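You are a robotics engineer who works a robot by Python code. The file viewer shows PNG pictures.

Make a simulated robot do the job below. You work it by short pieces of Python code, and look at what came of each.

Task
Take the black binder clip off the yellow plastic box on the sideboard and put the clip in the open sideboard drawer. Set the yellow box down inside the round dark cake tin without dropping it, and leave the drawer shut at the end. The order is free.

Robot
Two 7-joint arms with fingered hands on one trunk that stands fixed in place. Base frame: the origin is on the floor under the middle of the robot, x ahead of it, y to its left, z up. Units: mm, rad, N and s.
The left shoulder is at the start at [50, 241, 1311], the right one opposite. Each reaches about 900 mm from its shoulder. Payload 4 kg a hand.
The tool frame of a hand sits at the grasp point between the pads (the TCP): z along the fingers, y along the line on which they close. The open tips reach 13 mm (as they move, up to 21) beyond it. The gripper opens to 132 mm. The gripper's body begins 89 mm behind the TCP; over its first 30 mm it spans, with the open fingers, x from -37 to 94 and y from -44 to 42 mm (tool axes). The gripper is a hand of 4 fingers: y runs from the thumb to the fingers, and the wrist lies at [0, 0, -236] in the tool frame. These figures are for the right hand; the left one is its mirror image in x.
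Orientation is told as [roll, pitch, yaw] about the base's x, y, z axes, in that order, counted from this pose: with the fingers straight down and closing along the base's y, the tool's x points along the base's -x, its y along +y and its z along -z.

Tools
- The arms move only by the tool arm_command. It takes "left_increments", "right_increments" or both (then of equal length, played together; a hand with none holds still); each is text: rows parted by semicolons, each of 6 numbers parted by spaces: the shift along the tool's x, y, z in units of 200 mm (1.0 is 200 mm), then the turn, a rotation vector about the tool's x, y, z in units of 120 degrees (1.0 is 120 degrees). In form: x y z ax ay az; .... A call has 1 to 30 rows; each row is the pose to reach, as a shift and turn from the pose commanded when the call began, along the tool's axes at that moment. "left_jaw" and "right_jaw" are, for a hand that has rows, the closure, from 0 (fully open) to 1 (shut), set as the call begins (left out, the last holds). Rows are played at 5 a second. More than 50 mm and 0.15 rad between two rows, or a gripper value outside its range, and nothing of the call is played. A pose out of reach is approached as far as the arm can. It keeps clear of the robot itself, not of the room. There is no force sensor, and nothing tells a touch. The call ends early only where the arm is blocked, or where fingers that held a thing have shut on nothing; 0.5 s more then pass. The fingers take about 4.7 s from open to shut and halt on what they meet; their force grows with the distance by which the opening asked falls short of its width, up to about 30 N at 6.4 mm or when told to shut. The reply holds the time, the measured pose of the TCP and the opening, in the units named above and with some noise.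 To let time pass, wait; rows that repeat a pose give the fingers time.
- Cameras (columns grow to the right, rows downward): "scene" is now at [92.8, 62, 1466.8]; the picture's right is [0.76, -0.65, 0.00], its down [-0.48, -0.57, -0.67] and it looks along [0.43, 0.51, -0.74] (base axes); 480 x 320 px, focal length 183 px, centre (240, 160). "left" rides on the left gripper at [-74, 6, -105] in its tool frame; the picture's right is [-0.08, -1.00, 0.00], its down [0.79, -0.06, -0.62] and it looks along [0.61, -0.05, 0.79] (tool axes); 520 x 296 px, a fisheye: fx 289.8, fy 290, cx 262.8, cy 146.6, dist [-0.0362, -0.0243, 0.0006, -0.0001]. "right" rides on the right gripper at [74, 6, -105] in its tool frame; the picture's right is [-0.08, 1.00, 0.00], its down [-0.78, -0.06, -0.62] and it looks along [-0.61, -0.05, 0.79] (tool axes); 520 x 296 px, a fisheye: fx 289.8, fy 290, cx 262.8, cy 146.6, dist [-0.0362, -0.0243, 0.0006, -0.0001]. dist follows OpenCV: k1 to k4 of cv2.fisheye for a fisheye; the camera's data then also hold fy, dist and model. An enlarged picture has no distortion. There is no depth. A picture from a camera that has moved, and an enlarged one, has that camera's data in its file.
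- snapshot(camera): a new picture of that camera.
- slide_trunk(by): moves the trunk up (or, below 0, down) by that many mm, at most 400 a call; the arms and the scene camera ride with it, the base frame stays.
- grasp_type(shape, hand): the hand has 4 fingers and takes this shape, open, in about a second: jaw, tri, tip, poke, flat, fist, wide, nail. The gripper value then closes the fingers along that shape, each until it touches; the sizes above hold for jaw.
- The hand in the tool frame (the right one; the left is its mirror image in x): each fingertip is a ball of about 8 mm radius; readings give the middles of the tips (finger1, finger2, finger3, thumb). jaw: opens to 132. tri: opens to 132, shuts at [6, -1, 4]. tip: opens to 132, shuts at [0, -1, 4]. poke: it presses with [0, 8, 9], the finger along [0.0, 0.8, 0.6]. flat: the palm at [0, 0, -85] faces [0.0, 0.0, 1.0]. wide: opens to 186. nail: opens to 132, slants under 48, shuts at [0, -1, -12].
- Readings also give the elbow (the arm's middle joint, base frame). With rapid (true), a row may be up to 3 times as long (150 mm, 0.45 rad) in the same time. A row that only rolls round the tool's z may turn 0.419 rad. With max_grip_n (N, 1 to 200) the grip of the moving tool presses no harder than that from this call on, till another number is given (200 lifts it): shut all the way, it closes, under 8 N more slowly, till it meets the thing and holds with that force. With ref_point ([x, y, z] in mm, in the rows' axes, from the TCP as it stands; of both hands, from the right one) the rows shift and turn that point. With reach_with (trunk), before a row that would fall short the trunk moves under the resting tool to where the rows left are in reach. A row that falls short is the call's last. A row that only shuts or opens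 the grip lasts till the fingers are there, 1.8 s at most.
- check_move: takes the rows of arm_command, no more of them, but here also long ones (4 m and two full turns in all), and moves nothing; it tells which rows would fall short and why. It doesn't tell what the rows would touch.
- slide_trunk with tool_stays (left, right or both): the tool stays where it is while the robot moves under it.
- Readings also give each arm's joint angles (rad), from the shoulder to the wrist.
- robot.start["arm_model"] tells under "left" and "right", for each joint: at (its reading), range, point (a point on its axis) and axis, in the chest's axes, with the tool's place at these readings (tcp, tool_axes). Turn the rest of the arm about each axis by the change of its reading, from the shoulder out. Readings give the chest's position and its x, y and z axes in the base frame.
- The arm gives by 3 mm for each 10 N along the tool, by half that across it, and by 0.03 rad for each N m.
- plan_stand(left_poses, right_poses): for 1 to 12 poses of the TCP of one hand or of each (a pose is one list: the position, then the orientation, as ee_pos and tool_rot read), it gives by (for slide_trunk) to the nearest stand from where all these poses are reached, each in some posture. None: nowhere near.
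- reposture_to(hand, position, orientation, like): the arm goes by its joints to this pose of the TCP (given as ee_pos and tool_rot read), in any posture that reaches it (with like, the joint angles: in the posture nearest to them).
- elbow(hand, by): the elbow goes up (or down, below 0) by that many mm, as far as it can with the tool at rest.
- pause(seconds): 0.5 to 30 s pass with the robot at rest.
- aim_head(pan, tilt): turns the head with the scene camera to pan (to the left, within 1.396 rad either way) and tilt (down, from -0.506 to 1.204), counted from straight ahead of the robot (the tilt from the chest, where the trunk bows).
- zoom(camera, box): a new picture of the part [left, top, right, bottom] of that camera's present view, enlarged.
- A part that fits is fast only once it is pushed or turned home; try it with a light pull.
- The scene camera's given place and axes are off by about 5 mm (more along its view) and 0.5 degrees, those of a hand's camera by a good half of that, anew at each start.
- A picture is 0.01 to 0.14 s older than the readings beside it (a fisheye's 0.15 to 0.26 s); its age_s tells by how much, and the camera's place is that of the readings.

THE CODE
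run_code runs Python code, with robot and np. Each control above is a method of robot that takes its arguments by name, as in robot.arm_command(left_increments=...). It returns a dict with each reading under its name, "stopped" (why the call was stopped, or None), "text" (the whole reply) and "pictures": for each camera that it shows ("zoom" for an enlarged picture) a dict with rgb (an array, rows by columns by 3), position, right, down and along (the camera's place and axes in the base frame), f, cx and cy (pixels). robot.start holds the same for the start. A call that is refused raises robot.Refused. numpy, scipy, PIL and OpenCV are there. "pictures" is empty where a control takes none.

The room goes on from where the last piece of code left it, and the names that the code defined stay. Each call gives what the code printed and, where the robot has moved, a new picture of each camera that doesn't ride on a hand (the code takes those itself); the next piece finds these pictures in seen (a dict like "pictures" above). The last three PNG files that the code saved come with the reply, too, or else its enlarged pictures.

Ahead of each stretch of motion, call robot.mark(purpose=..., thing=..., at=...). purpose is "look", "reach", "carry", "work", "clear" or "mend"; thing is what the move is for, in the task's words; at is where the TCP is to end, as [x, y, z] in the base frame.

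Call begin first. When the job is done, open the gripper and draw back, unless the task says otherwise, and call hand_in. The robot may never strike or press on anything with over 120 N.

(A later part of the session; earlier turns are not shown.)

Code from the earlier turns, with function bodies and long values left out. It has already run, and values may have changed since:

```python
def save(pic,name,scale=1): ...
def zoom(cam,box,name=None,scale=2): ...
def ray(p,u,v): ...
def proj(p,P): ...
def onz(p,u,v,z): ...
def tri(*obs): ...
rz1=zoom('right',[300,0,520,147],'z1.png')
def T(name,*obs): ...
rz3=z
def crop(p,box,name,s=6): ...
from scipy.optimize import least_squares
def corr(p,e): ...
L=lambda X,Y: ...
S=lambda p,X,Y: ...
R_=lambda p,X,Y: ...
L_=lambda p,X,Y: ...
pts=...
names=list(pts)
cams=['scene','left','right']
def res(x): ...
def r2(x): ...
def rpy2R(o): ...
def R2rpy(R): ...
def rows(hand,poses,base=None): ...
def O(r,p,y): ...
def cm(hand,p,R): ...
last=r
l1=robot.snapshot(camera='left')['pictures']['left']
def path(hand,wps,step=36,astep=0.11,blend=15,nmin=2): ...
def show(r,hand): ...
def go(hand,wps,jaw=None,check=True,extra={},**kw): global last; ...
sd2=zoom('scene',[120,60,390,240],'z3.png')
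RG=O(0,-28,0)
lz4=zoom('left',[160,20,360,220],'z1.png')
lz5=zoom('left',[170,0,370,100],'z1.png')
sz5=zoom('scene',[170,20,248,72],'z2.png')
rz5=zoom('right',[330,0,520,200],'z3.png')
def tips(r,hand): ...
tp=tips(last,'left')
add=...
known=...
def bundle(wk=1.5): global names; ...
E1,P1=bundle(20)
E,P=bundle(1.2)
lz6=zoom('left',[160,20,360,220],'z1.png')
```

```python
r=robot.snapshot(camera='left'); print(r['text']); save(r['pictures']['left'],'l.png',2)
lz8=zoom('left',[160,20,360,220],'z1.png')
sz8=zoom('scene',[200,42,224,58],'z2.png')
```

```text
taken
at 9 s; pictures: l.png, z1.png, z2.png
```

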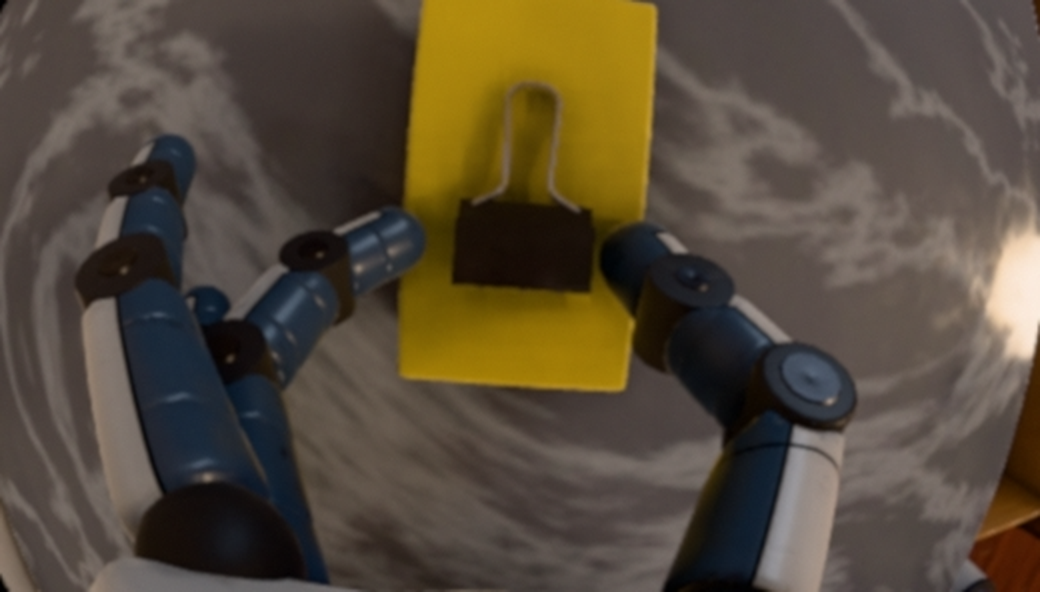

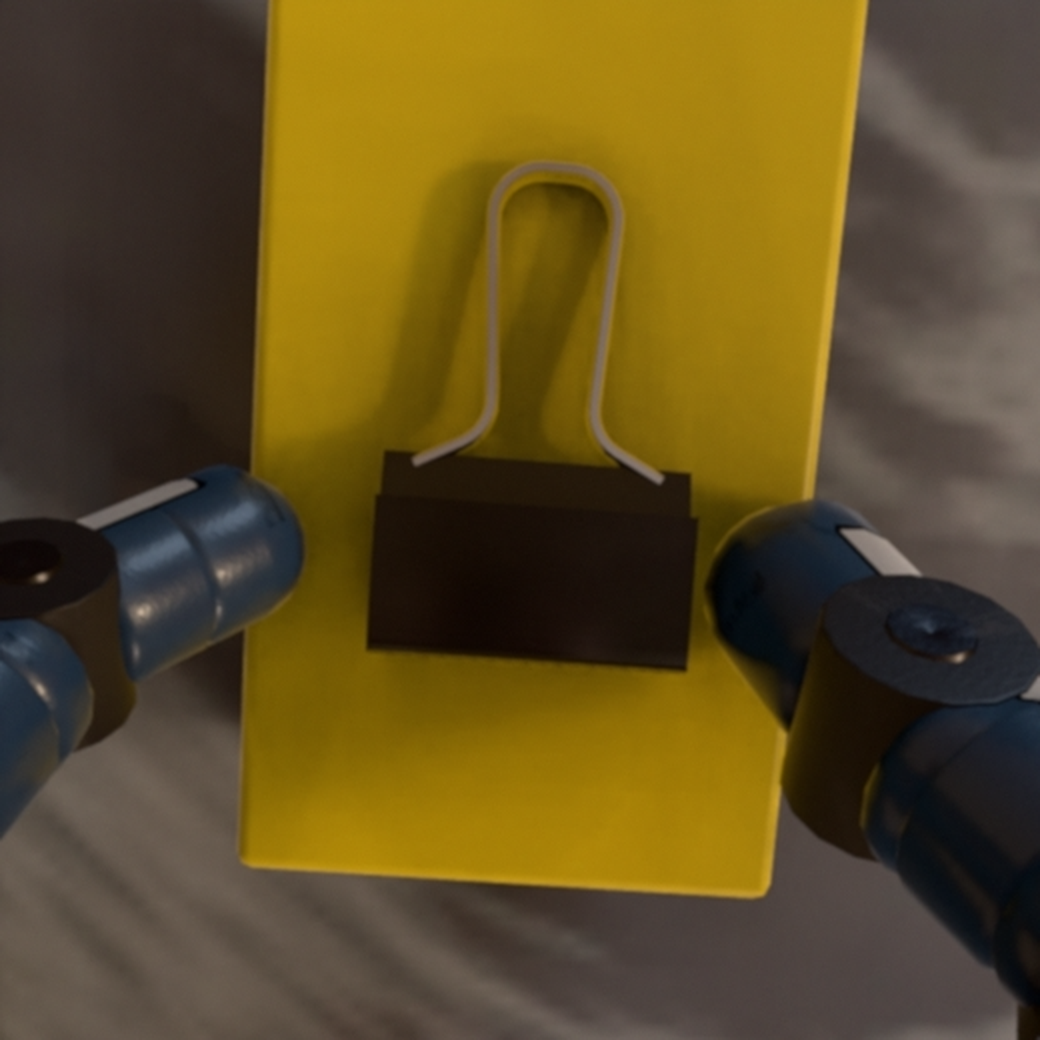

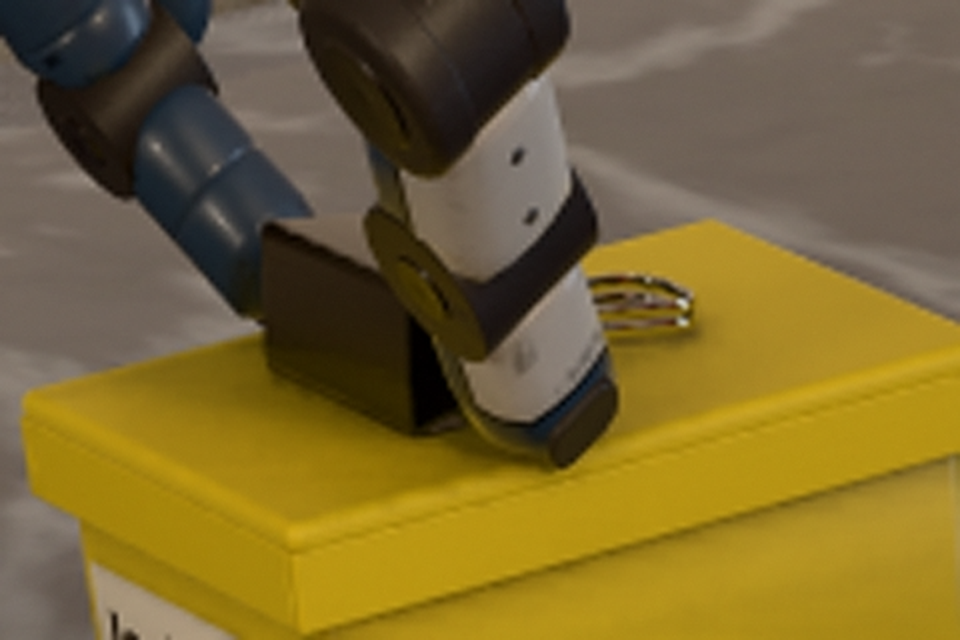

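```python
r=go('left',[([581.3,750.5,1082.5],RG)],jaw=1.0,nmin=3,extra=dict(max_grip_n=10))
lz9=zoom('left',[160,20,360,220],'z1.png')
sz9=zoom('scene',[200,42,224,58],'z2.png')
print(tips(last,'left'))
```

```text
3 rows; cmd [ 581.3  750.5 1082.5] [ 0.    -0.489  0.   ]
stopped: None
time: 9.8
left_ee_pos: [582.9, 749.6, 1082.0]
left_tool_rot: [0.004, -0.492, -0.004]
left_finger_gap: 39.9
left_shape: tip
left_fingertips: [[-22.5, 78.0, 2.6], [-0.7, 28.8, 5.8], [22.5, 77.9, 2.9], [0.2, -30.1, 4.2]]
left_joint angles: [2.361, 0.702, -0.864, 0.597, 0.813, -1.253, 0.438]
left_elbow: [302.2, 477.8, 1289.0]
left joints allow a turn about the tool's z of: [3.665, -2.618]
chest position: [71.5, -0.1, 1160.7]
[[ 604.124  827.526 1090.612]
 [ 586.318  778.41  1077.32 ]
 [ 564.603  827.585 1069.09 ]
 [ 584.644  719.51  1078.098]]
at 10 s; pictures: scene, z1.png, z2.png
```

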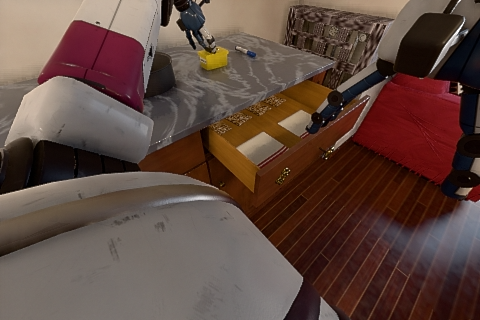

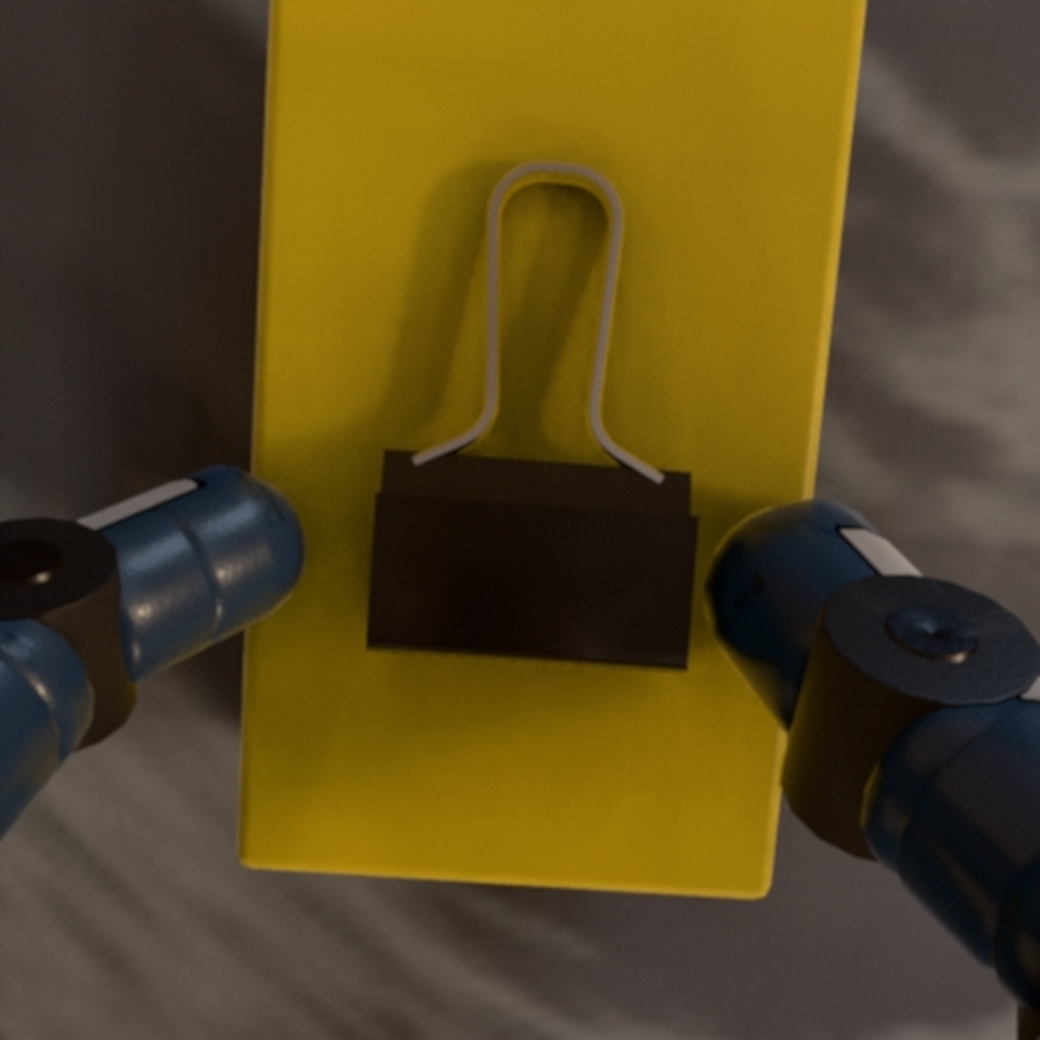

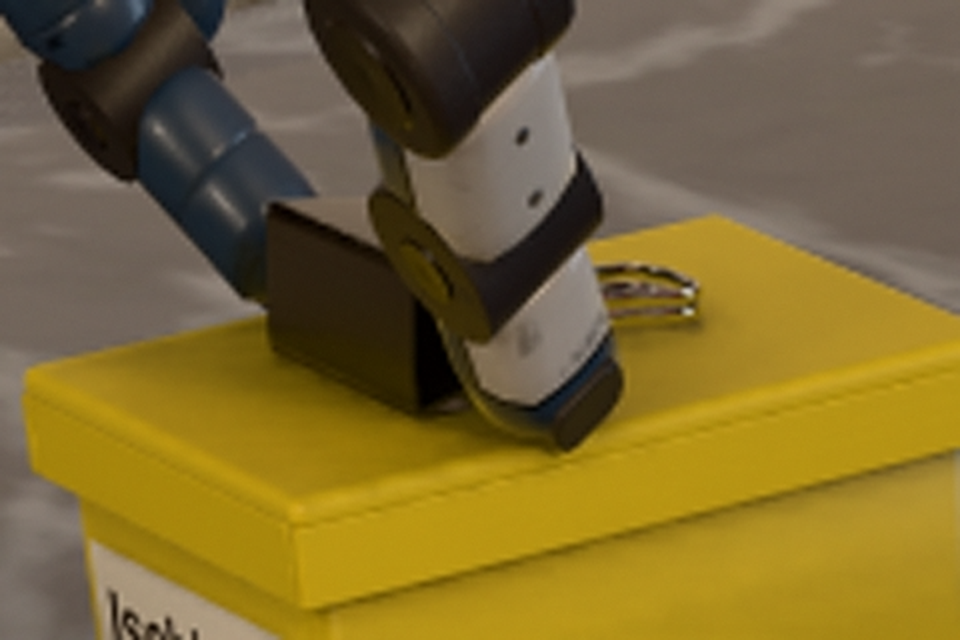

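```python
robot.mark(purpose='mend',thing='black binder clip',at=[580,750,1083])
r=go('left',[([581.6,750.8,1079.8],RG)],nmin=2)
r=go('left',[([581.6,750.8,1079.8],RG)],jaw=0.645,nmin=2)
r=go('left',[([579.5,749.0,1082.6],RG)],nmin=2)
lz10=zoom('left',[160,20,360,220],'z1.png')
sz10=zoom('scene',[200,42,224,58],'z2.png')
print(tips(last,'left'))
```

```text
2 rows; cmd [ 581.6  750.8 1079.8] [ 0.    -0.489  0.   ]
stopped: None
time: 10.3
left_ee_pos: [580.5, 751.5, 1080.3]
left_tool_rot: [0.004, -0.492, -0.004]
left_finger_gap: 39.9
left_shape: tip
left_fingertips: [[-22.5, 78.0, 2.6], [-0.5, 27.7, 6.0], [22.5, 77.9, 2.9], [0.2, -30.1, 4.2]]
left_joint angles: [2.358, 0.703, -0.862, 0.599, 0.813, -1.25, 0.435]
left_elbow: [302.1, 481.1, 1286.1]
left joints allow a turn about the tool's z of: [3.665, -2.618]
chest position: [71.4, -0.0, 1160.7]
2 rows; cmd [ 581.6  750.8 1079.8] [ 0.    -0.489  0.   ]
stopped: None
time: 11.4
left_ee_pos: [580.4, 751.5, 1080.0]
left_tool_rot: [0.006, -0.489, -0.002]
left_finger_gap: 46.9
left_shape: tip
left_fingertips: [[-22.4, 102.8, -10.5], [0.4, 30.8, 4.8], [23.3, 102.3, -10.6], [0.4, -32.5, 4.0]]
left_joint angles: [2.358, 0.703, -0.862, 0.599, 0.813, -1.25, 0.435]
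left_elbow: [302.1, 481.1, 1286.1]
left joints allow a turn about the tool's z of: [3.665, -2.618]
chest position: [71.5, -0.0, 1160.7]
2 rows; cmd [ 579.5  749.  1082.6] [ 0.    -0.489  0.   ]
stopped: None
time: 12.1
left_ee_pos: [580.2, 748.1, 1082.4]
left_tool_rot: [0.002, -0.489, -0.003]
left_finger_gap: 46.9
left_shape: tip
left_fingertips: [[-22.4, 102.8, -10.5], [0.4, 30.8, 4.8], [23.3, 102.3, -10.6], [0.4, -32.5, 4.0]]
left_joint angles: [2.375, 0.695, -0.867, 0.623, 0.81, -1.244, 0.428]
left_elbow: [299.2, 477.4, 1291.0]
left joints allow a turn about the tool's z of: [3.665, -2.618]
chest position: [71.5, -0.0, 1160.7]
[[ 595.254  850.834 1102.373]
 [ 582.165  778.904 1078.029]
 [ 554.862  850.455 1080.993]
 [ 581.659  715.604 1078.624]]
at 12 s; pictures: scene, z1.png, z2.png
```

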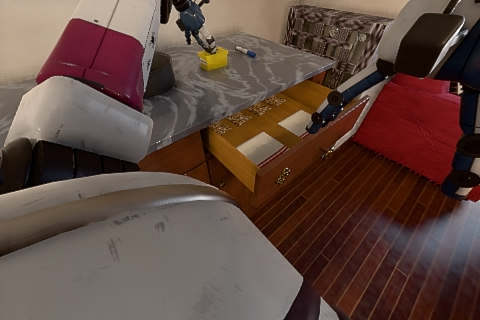

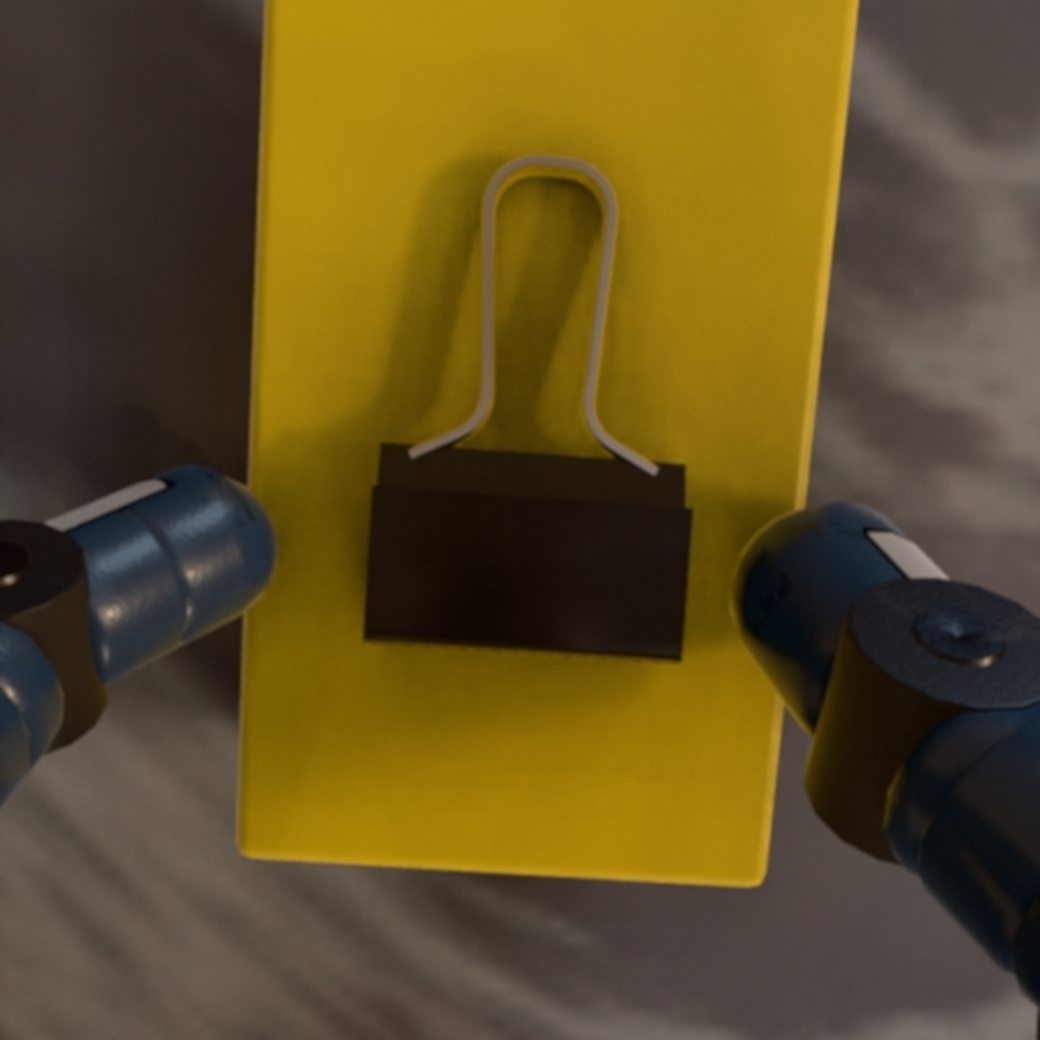

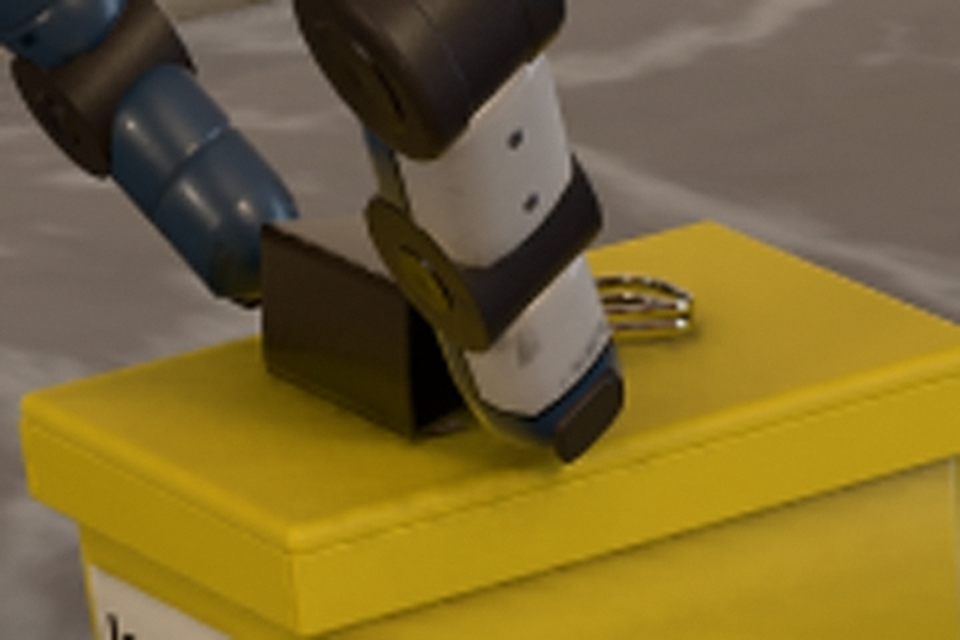

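```python
robot.mark(purpose='reach',thing='black binder clip',at=[580,749,1083])
r=go('left',[([579.5,749.0,1082.6],RG)],jaw=1.0,nmin=2,extra=dict(max_grip_n=8))
lz11=zoom('left',[160,20,360,220],'z1.png')
sz11=zoom('scene',[200,42,224,58],'z2.png')
print(tips(last,'left'))
```

```text
2 rows; cmd [ 579.5  749.  1082.6] [ 0.    -0.489  0.   ]
stopped: None
time: 14.0
left_ee_pos: [580.3, 748.0, 1082.6]
left_tool_rot: [0.005, -0.49, -0.004]
left_finger_gap: 28.2
left_shape: tip
left_fingertips: [[-23.6, 86.1, 0.8], [-0.1, 20.7, 4.8], [22.6, 85.7, 0.5], [-0.1, -22.8, 3.3]]
left_joint angles: [2.375, 0.695, -0.867, 0.623, 0.81, -1.244, 0.428]
left_elbow: [299.2, 477.4, 1291.0]
left joints allow a turn about the tool's z of: [3.665, -2.618]
chest position: [71.5, -0.0, 1160.7]
[[ 601.641  834.018 1093.381]
 [ 582.681  768.714 1078.503]
 [ 560.736  833.78  1071.901]
 [ 581.904  725.21  1079.635]]
at 14 s; pictures: scene, z1.png, z2.png
```

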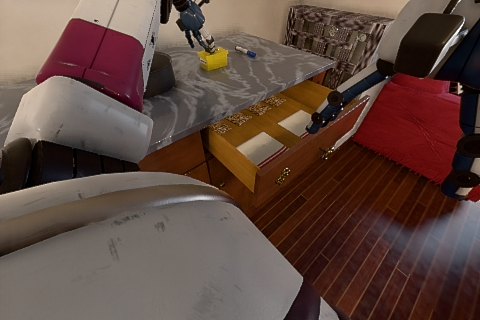

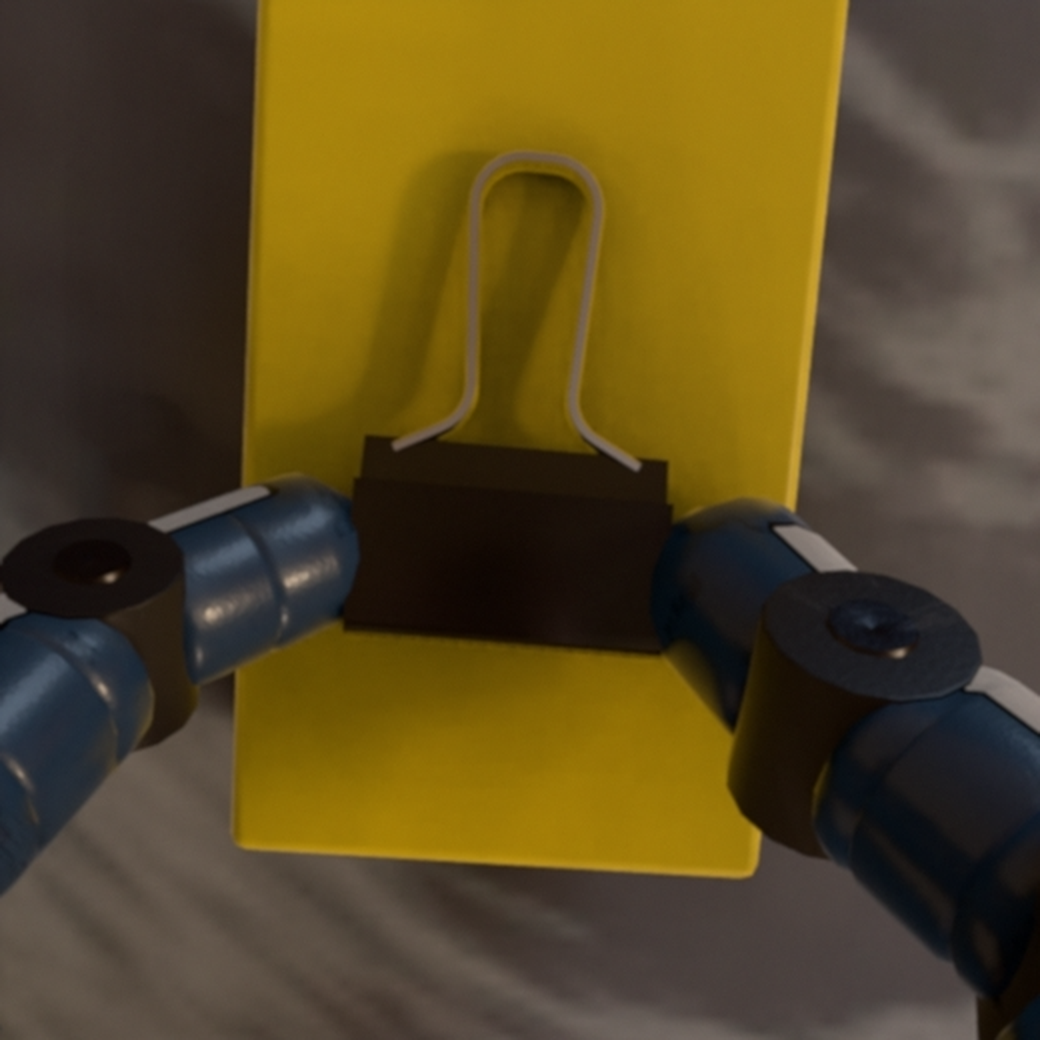

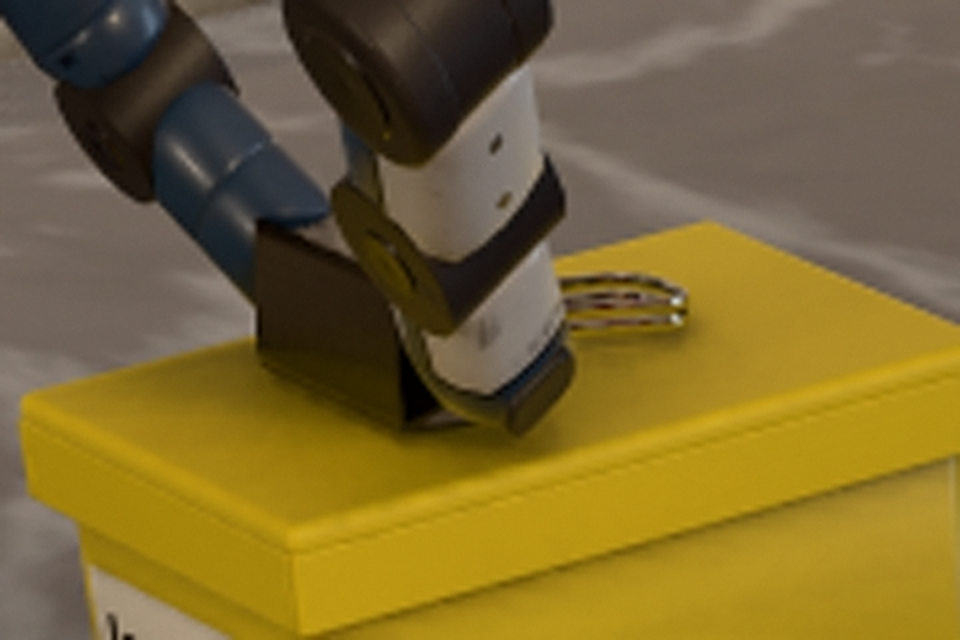

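```python
robot.mark(purpose='carry',thing='black binder clip',at=[618,335,868])
r=go('left',[([576,749,1102],RG),([574,735,1115],RG)],step=12,blend=5)
l12=robot.snapshot(camera='left')['pictures']['left']; save(l12,'l.png',2)
sz12=zoom('scene',[170,10,260,70],'z2.png')
lz12=zoom('left',[170,0,370,100],'z1.png')
def intool(p,u,v,xt,r=None,hand='left'):
    r=r or last; t=np.array(r[hand+'_ee_pos']);R=rpy2R(r[hand+'_tool_rot']);o,d=ray(p,u,v);o=R.T@(o-t);d=R.T@d
    return o+d*(xt-o[0])/d[0]
print(intool(l12,850/2,390/2,-12),intool(l12,850/2,390/2,-8))
for p,c,l in ((rz5,'right',[(1035,285),(760,610),(560,865)]),(sd2,'scene',[(755,12),(620,72),(110,307)]),(l1,'left',[(635,0),(590,250),(530,570)])):
    for u,v in l: print(c,onz(corr(p,E[c]),u/2,v/2,1012.4).round(1))
print('inner',[onz(corr(l1,E['left']),u/2,v/2,z).round(1) for u,v,z in ((872,113,965),(872,113,950),(815,62,850),(880,150,978))])
```

```text
5 rows; cmd [ 574.  735. 1115.] [ 0.    -0.489  0.   ]
stopped: None
time: 15.4
left_ee_pos: [574.1, 733.8, 1114.3]
left_tool_rot: [-0.003, -0.487, 0.001]
left_finger_gap: 28.2
left_shape: tip
left_fingertips: [[-22.6, 78.9, 3.0], [-0.1, 20.7, 4.8], [22.6, 79.5, 3.1], [-0.1, -22.8, 3.3]]
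left_joint angles: [2.47, 0.634, -0.908, 0.707, 0.78, -1.258, 0.435]
left_elbow: [298.7, 461.6, 1319.4]
left joints allow a turn about the tool's z of: [3.665, -2.618]
chest position: [71.6, -0.0, 1160.6]
[-12.    -56.921 -46.433] [ -8.    -60.852 -42.694]
right [ 354.5  447.3 1012.4]
right [ 462.2  444.1 1012.4]
right [ 610.8  448.1 1012.4]
scene [1003.2  442.8 1012.4]
scene [ 746.8  446.1 1012.4]
scene [ 199.1  445.3 1012.4]
left [ 429.3  453.1 1012.4]
left [ 268.8  457.6 1012.4]
left [-204.   458.7 1012.4]
inner [array([379.1, 253. , 965. ]), array([375.3, 242. , 950. ]), array([384.7, 248. , 850. ]), array([355.9, 244.8, 978. ])]
at 15 s; pictures: scene, l.png, z2.png, z1.png
```

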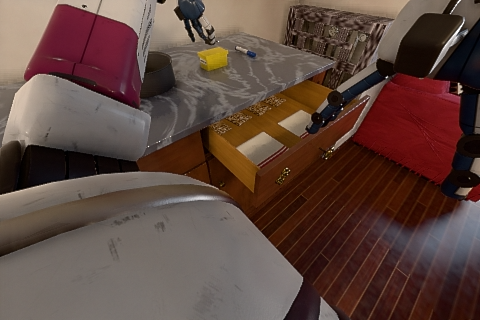

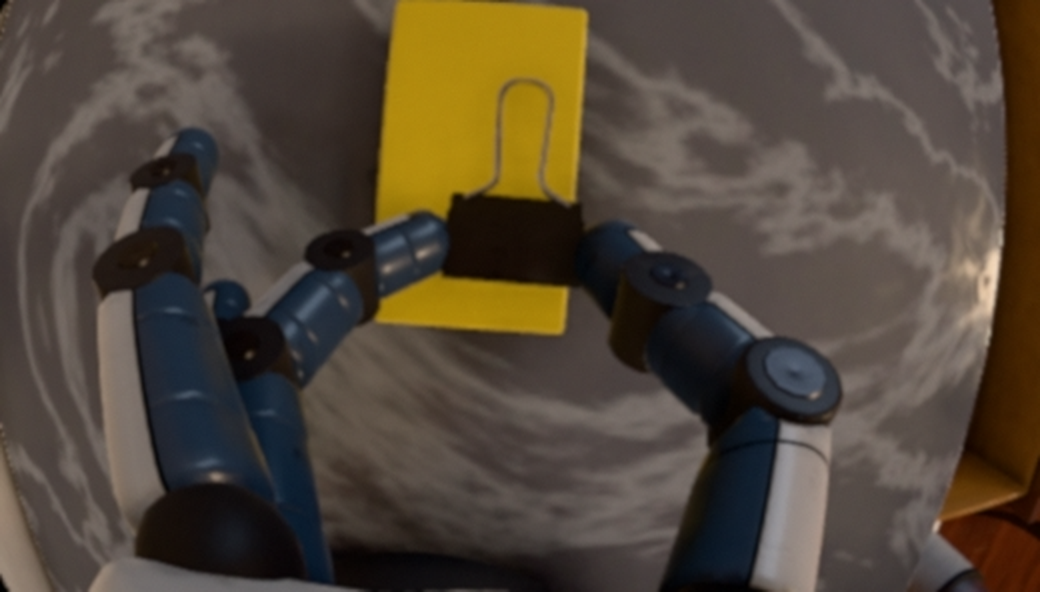

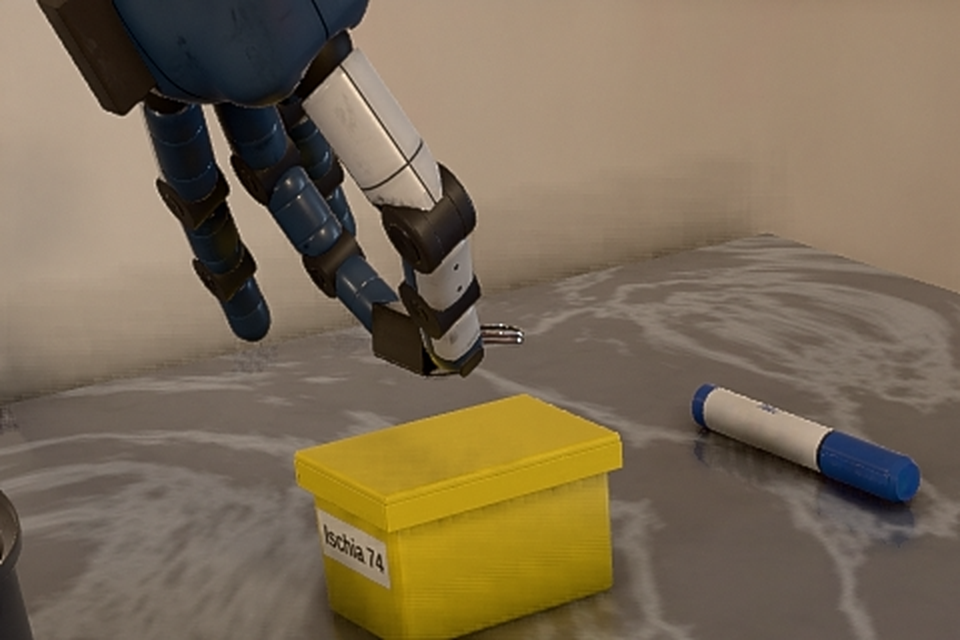

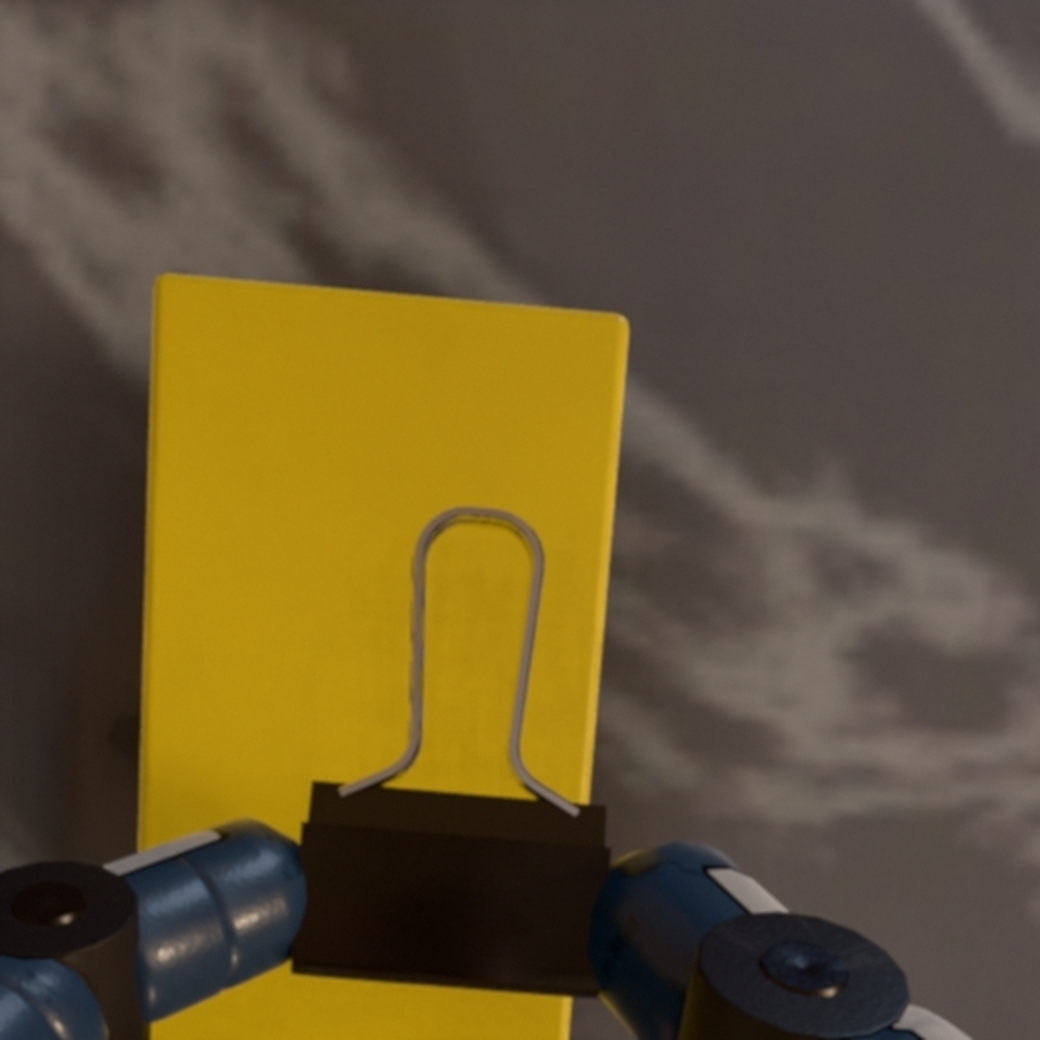

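```python
RD=O(3,-24,0)
r=go('left',[([610,400,1078],RD),([618,337,1055],RD),([620,335,990],RD)],step=34,blend=18)
l13=robot.snapshot(camera='left')['pictures']['left']; save(l13,'l.png',2)
lz13=zoom('left',[110,0,410,296],'z1.png')
sz13=zoom('scene',[200,50,365,160],'z2.png')
```

```text
16 rows; cmd [620. 335. 990.] [ 0.052 -0.419  0.   ]
stopped: None
time: 19.0
left_ee_pos: [621.6, 335.7, 989.9]
left_tool_rot: [0.05, -0.415, 0.001]
left_finger_gap: 28.2
left_shape: tip
left_fingertips: [[-22.6, 78.9, 3.0], [-0.1, 20.7, 4.8], [22.6, 79.5, 3.1], [-0.1, -22.8, 3.3]]
left_joint angles: [2.637, -0.192, -0.419, 1.854, 1.031, -0.48, 0.55]
left_elbow: [321.7, 186.0, 1407.3]
left joints allow a turn about the tool's z of: [5.411, -0.349]
chest position: [70.7, 0.4, 1161.0]
at 19 s; pictures: scene, l.png, z1.png, z2.png
```

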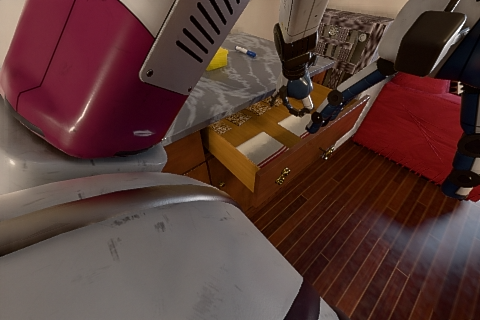

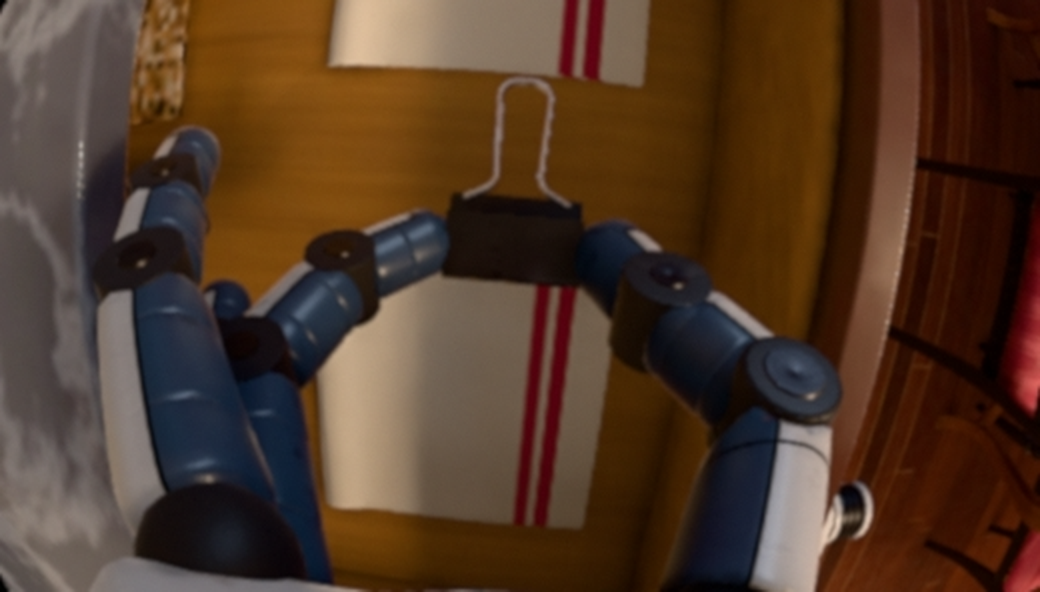

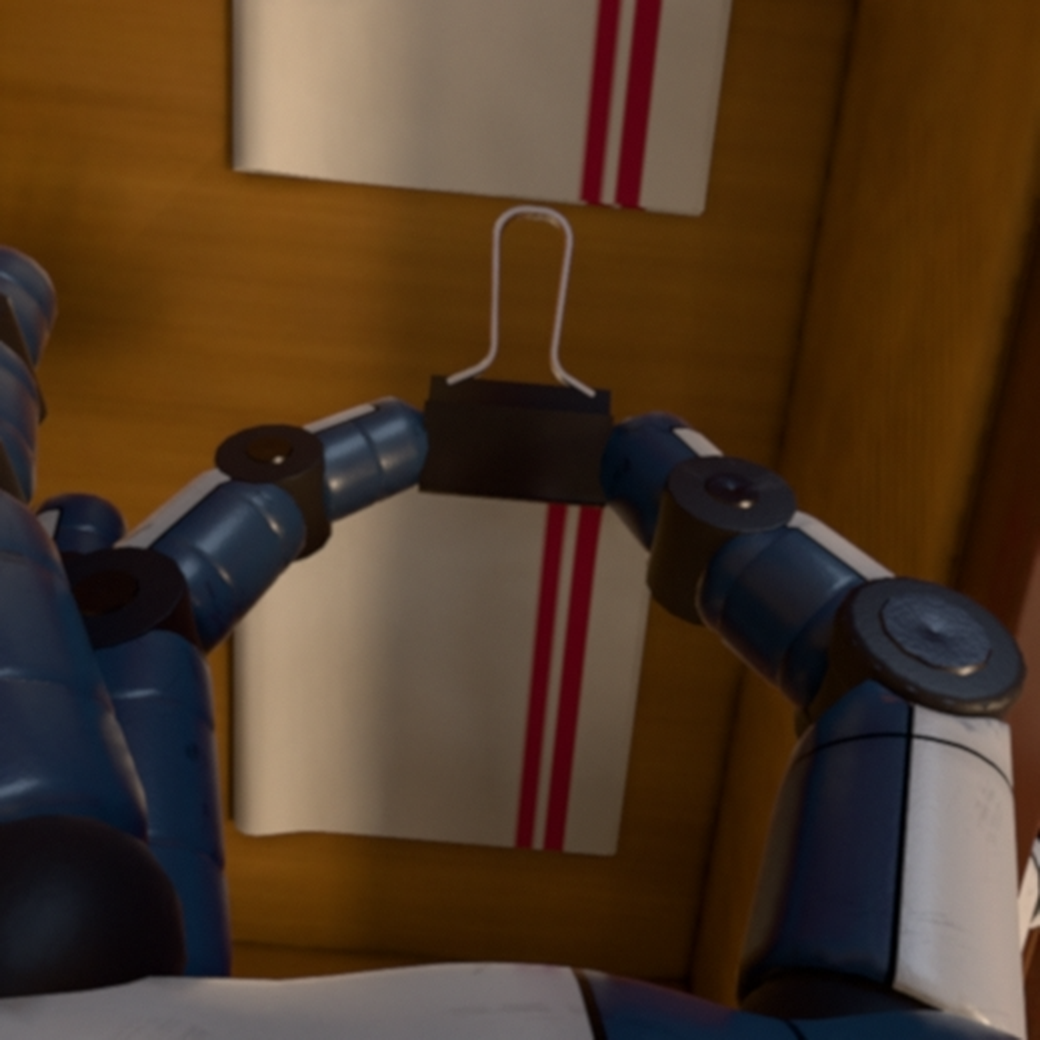

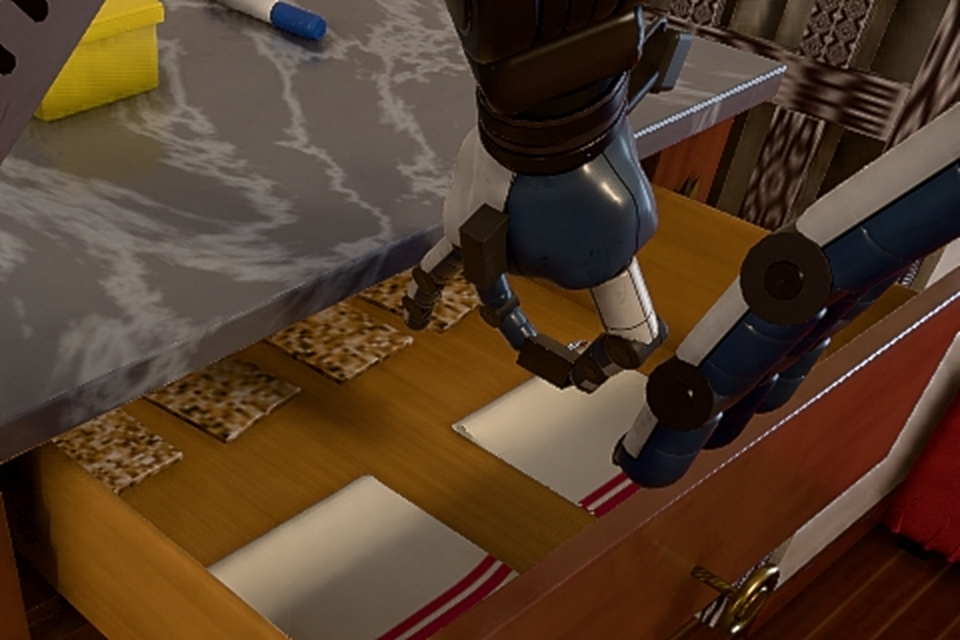

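```python
sz14=zoom('scene',[270,112,318,144],'z1.png')
sz15=zoom('scene',[236,94,284,126],'z2.png')
lz14=zoom('left',[20,0,220,120],'z3.png')
C=lambda c,p,u,v:(corr(p,E[c]),u/2,v/2)
print(tri(C('left',lz13,592,202),C('scene',sz13,584,503)))
print(tri(C('left',lz13,628,206),C('scene',sz13,594,513)))
print(tri(C('left',lz13,233,170),C('scene',sz13,452,426)))
print([onz(*C('left',lz13,u,v),z) for u,v,z in ((810,280,850),(700,900,850),(1000,370,962))])
print([onz(*C('left',l13,u,v),z) for u,v,z in ((80,170,1012.4),(918,100,978),(880,100,978))])
```

```text
(array([682.513, 323.154, 855.178]), [0.2, 0.2])
(array([681.856, 312.647, 853.644]), [1.4, 1.4])
(array([682.518, 437.736, 852.896]), [0.5, 0.5])
[array([665.657, 249.32 , 850.   ]), array([426.031, 251.708, 850.   ]), array([644.203, 244.782, 962.   ])]
[array([ 640.587,  445.154, 1012.4  ]), array([679.37, 224.5 , 978.  ]), array([675.551, 239.565, 978.   ])]
at 19 s; pictures: z1.png, z2.png, z3.png
```

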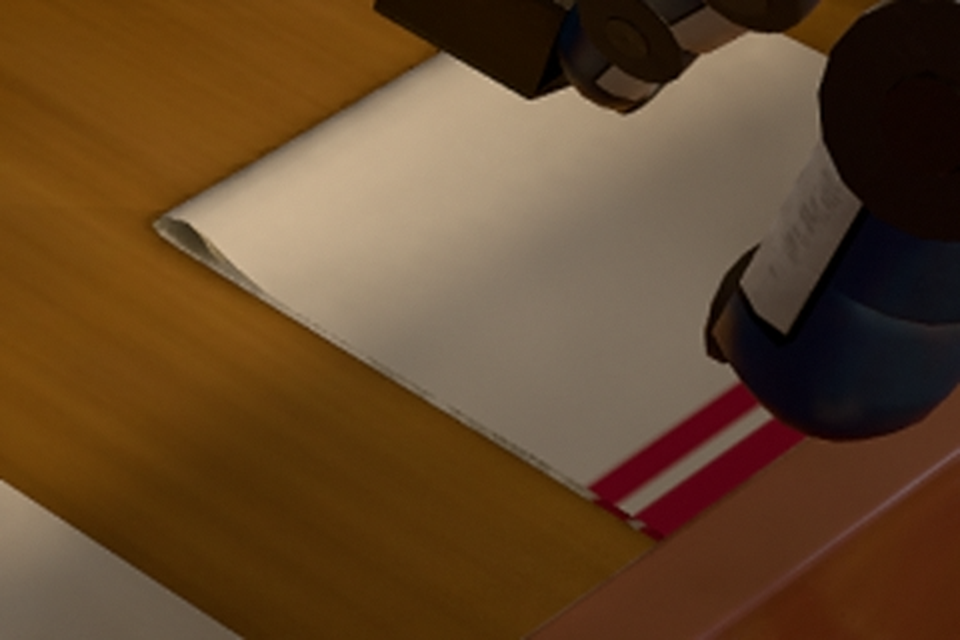

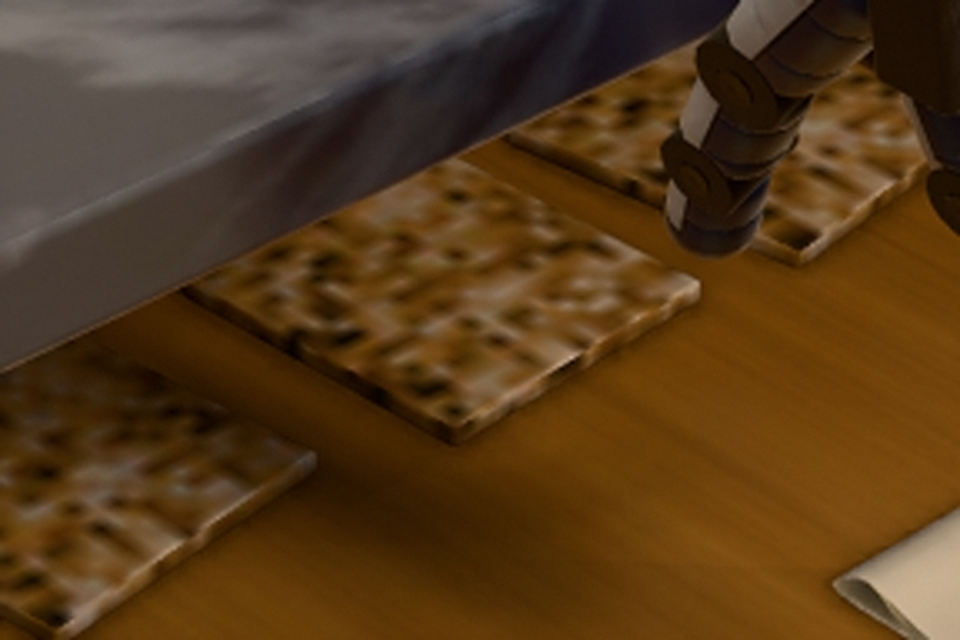

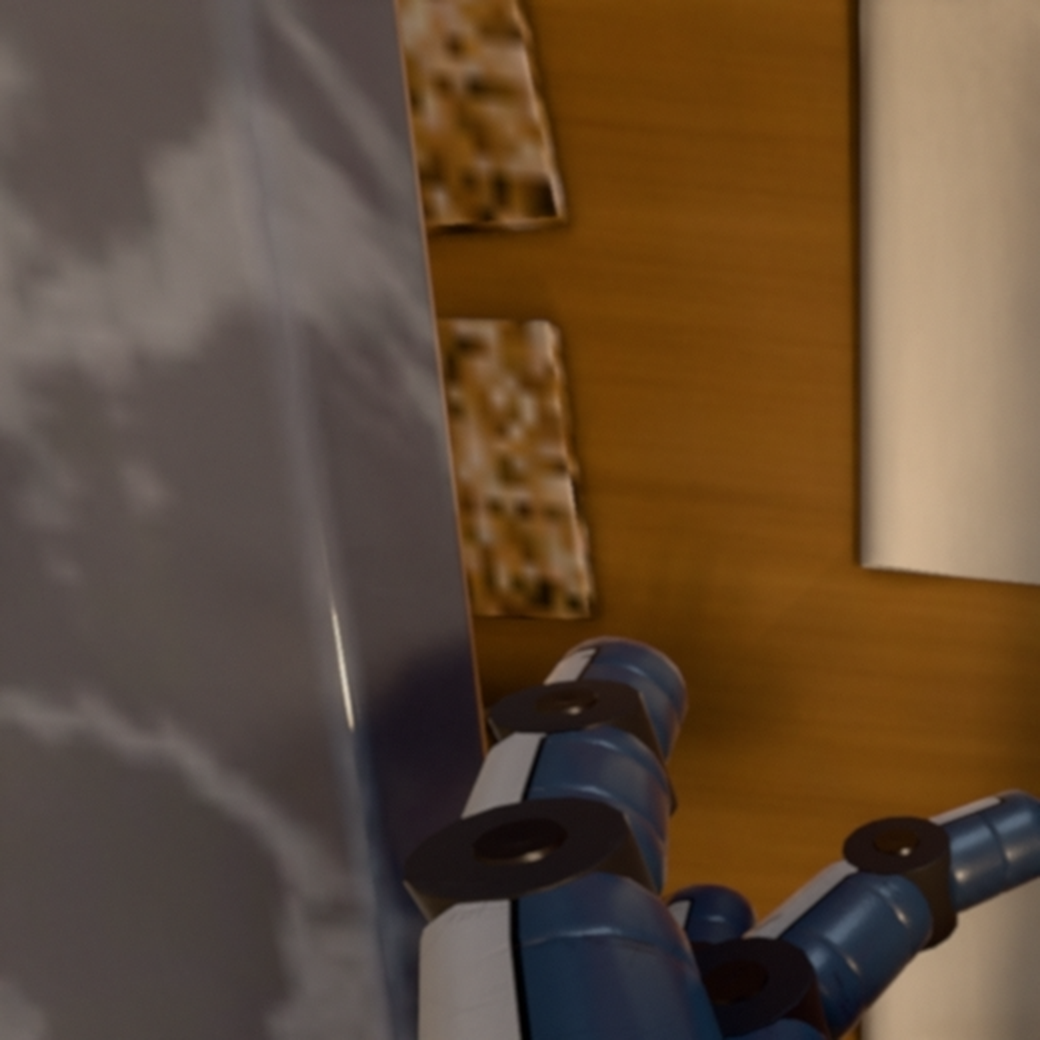

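```python
print(tri(C('left',lz14,598,617),C('scene',sz15,455,446)),tri(C('left',lz14,568,224),C('scene',sz15,797,268)))
r=go('left',[([618,338,871],RD)],step=30)
lz16=zoom('left',[110,0,410,200],'z1.png')
sz16=zoom('scene',[256,108,316,148],'z2.png')
print(tips(last,'left'))
```

```text
(array([659.734, 526.594, 850.715]), [0.7, 0.7]) (array([770.597, 526.15 , 850.52 ]), [0.8, 0.8])
6 rows; cmd [618. 338. 871.] [ 0.052 -0.419  0.   ]
stopped: None
time: 20.7
left_ee_pos: [617.8, 338.2, 870.0]
left_tool_rot: [0.05, -0.415, 0.001]
left_finger_gap: 28.2
left_shape: tip
left_fingertips: [[-22.6, 78.9, 3.0], [-0.1, 20.7, 4.8], [22.6, 79.5, 3.1], [-0.1, -22.8, 3.3]]
left_joint angles: [2.456, 0.127, -0.145, 1.852, 1.133, -0.054, 0.274]
left_elbow: [362.7, 288.3, 1359.7]
left joints allow a turn about the tool's z of: [6.283, -2.967]
chest position: [70.6, 0.6, 1161.0]
[[638.021 417.172 879.979]
 [619.386 359.116 866.6  ]
 [596.685 417.735 861.691]
 [619.702 315.595 865.981]]
at 21 s; pictures: scene, z1.png, z2.png
```

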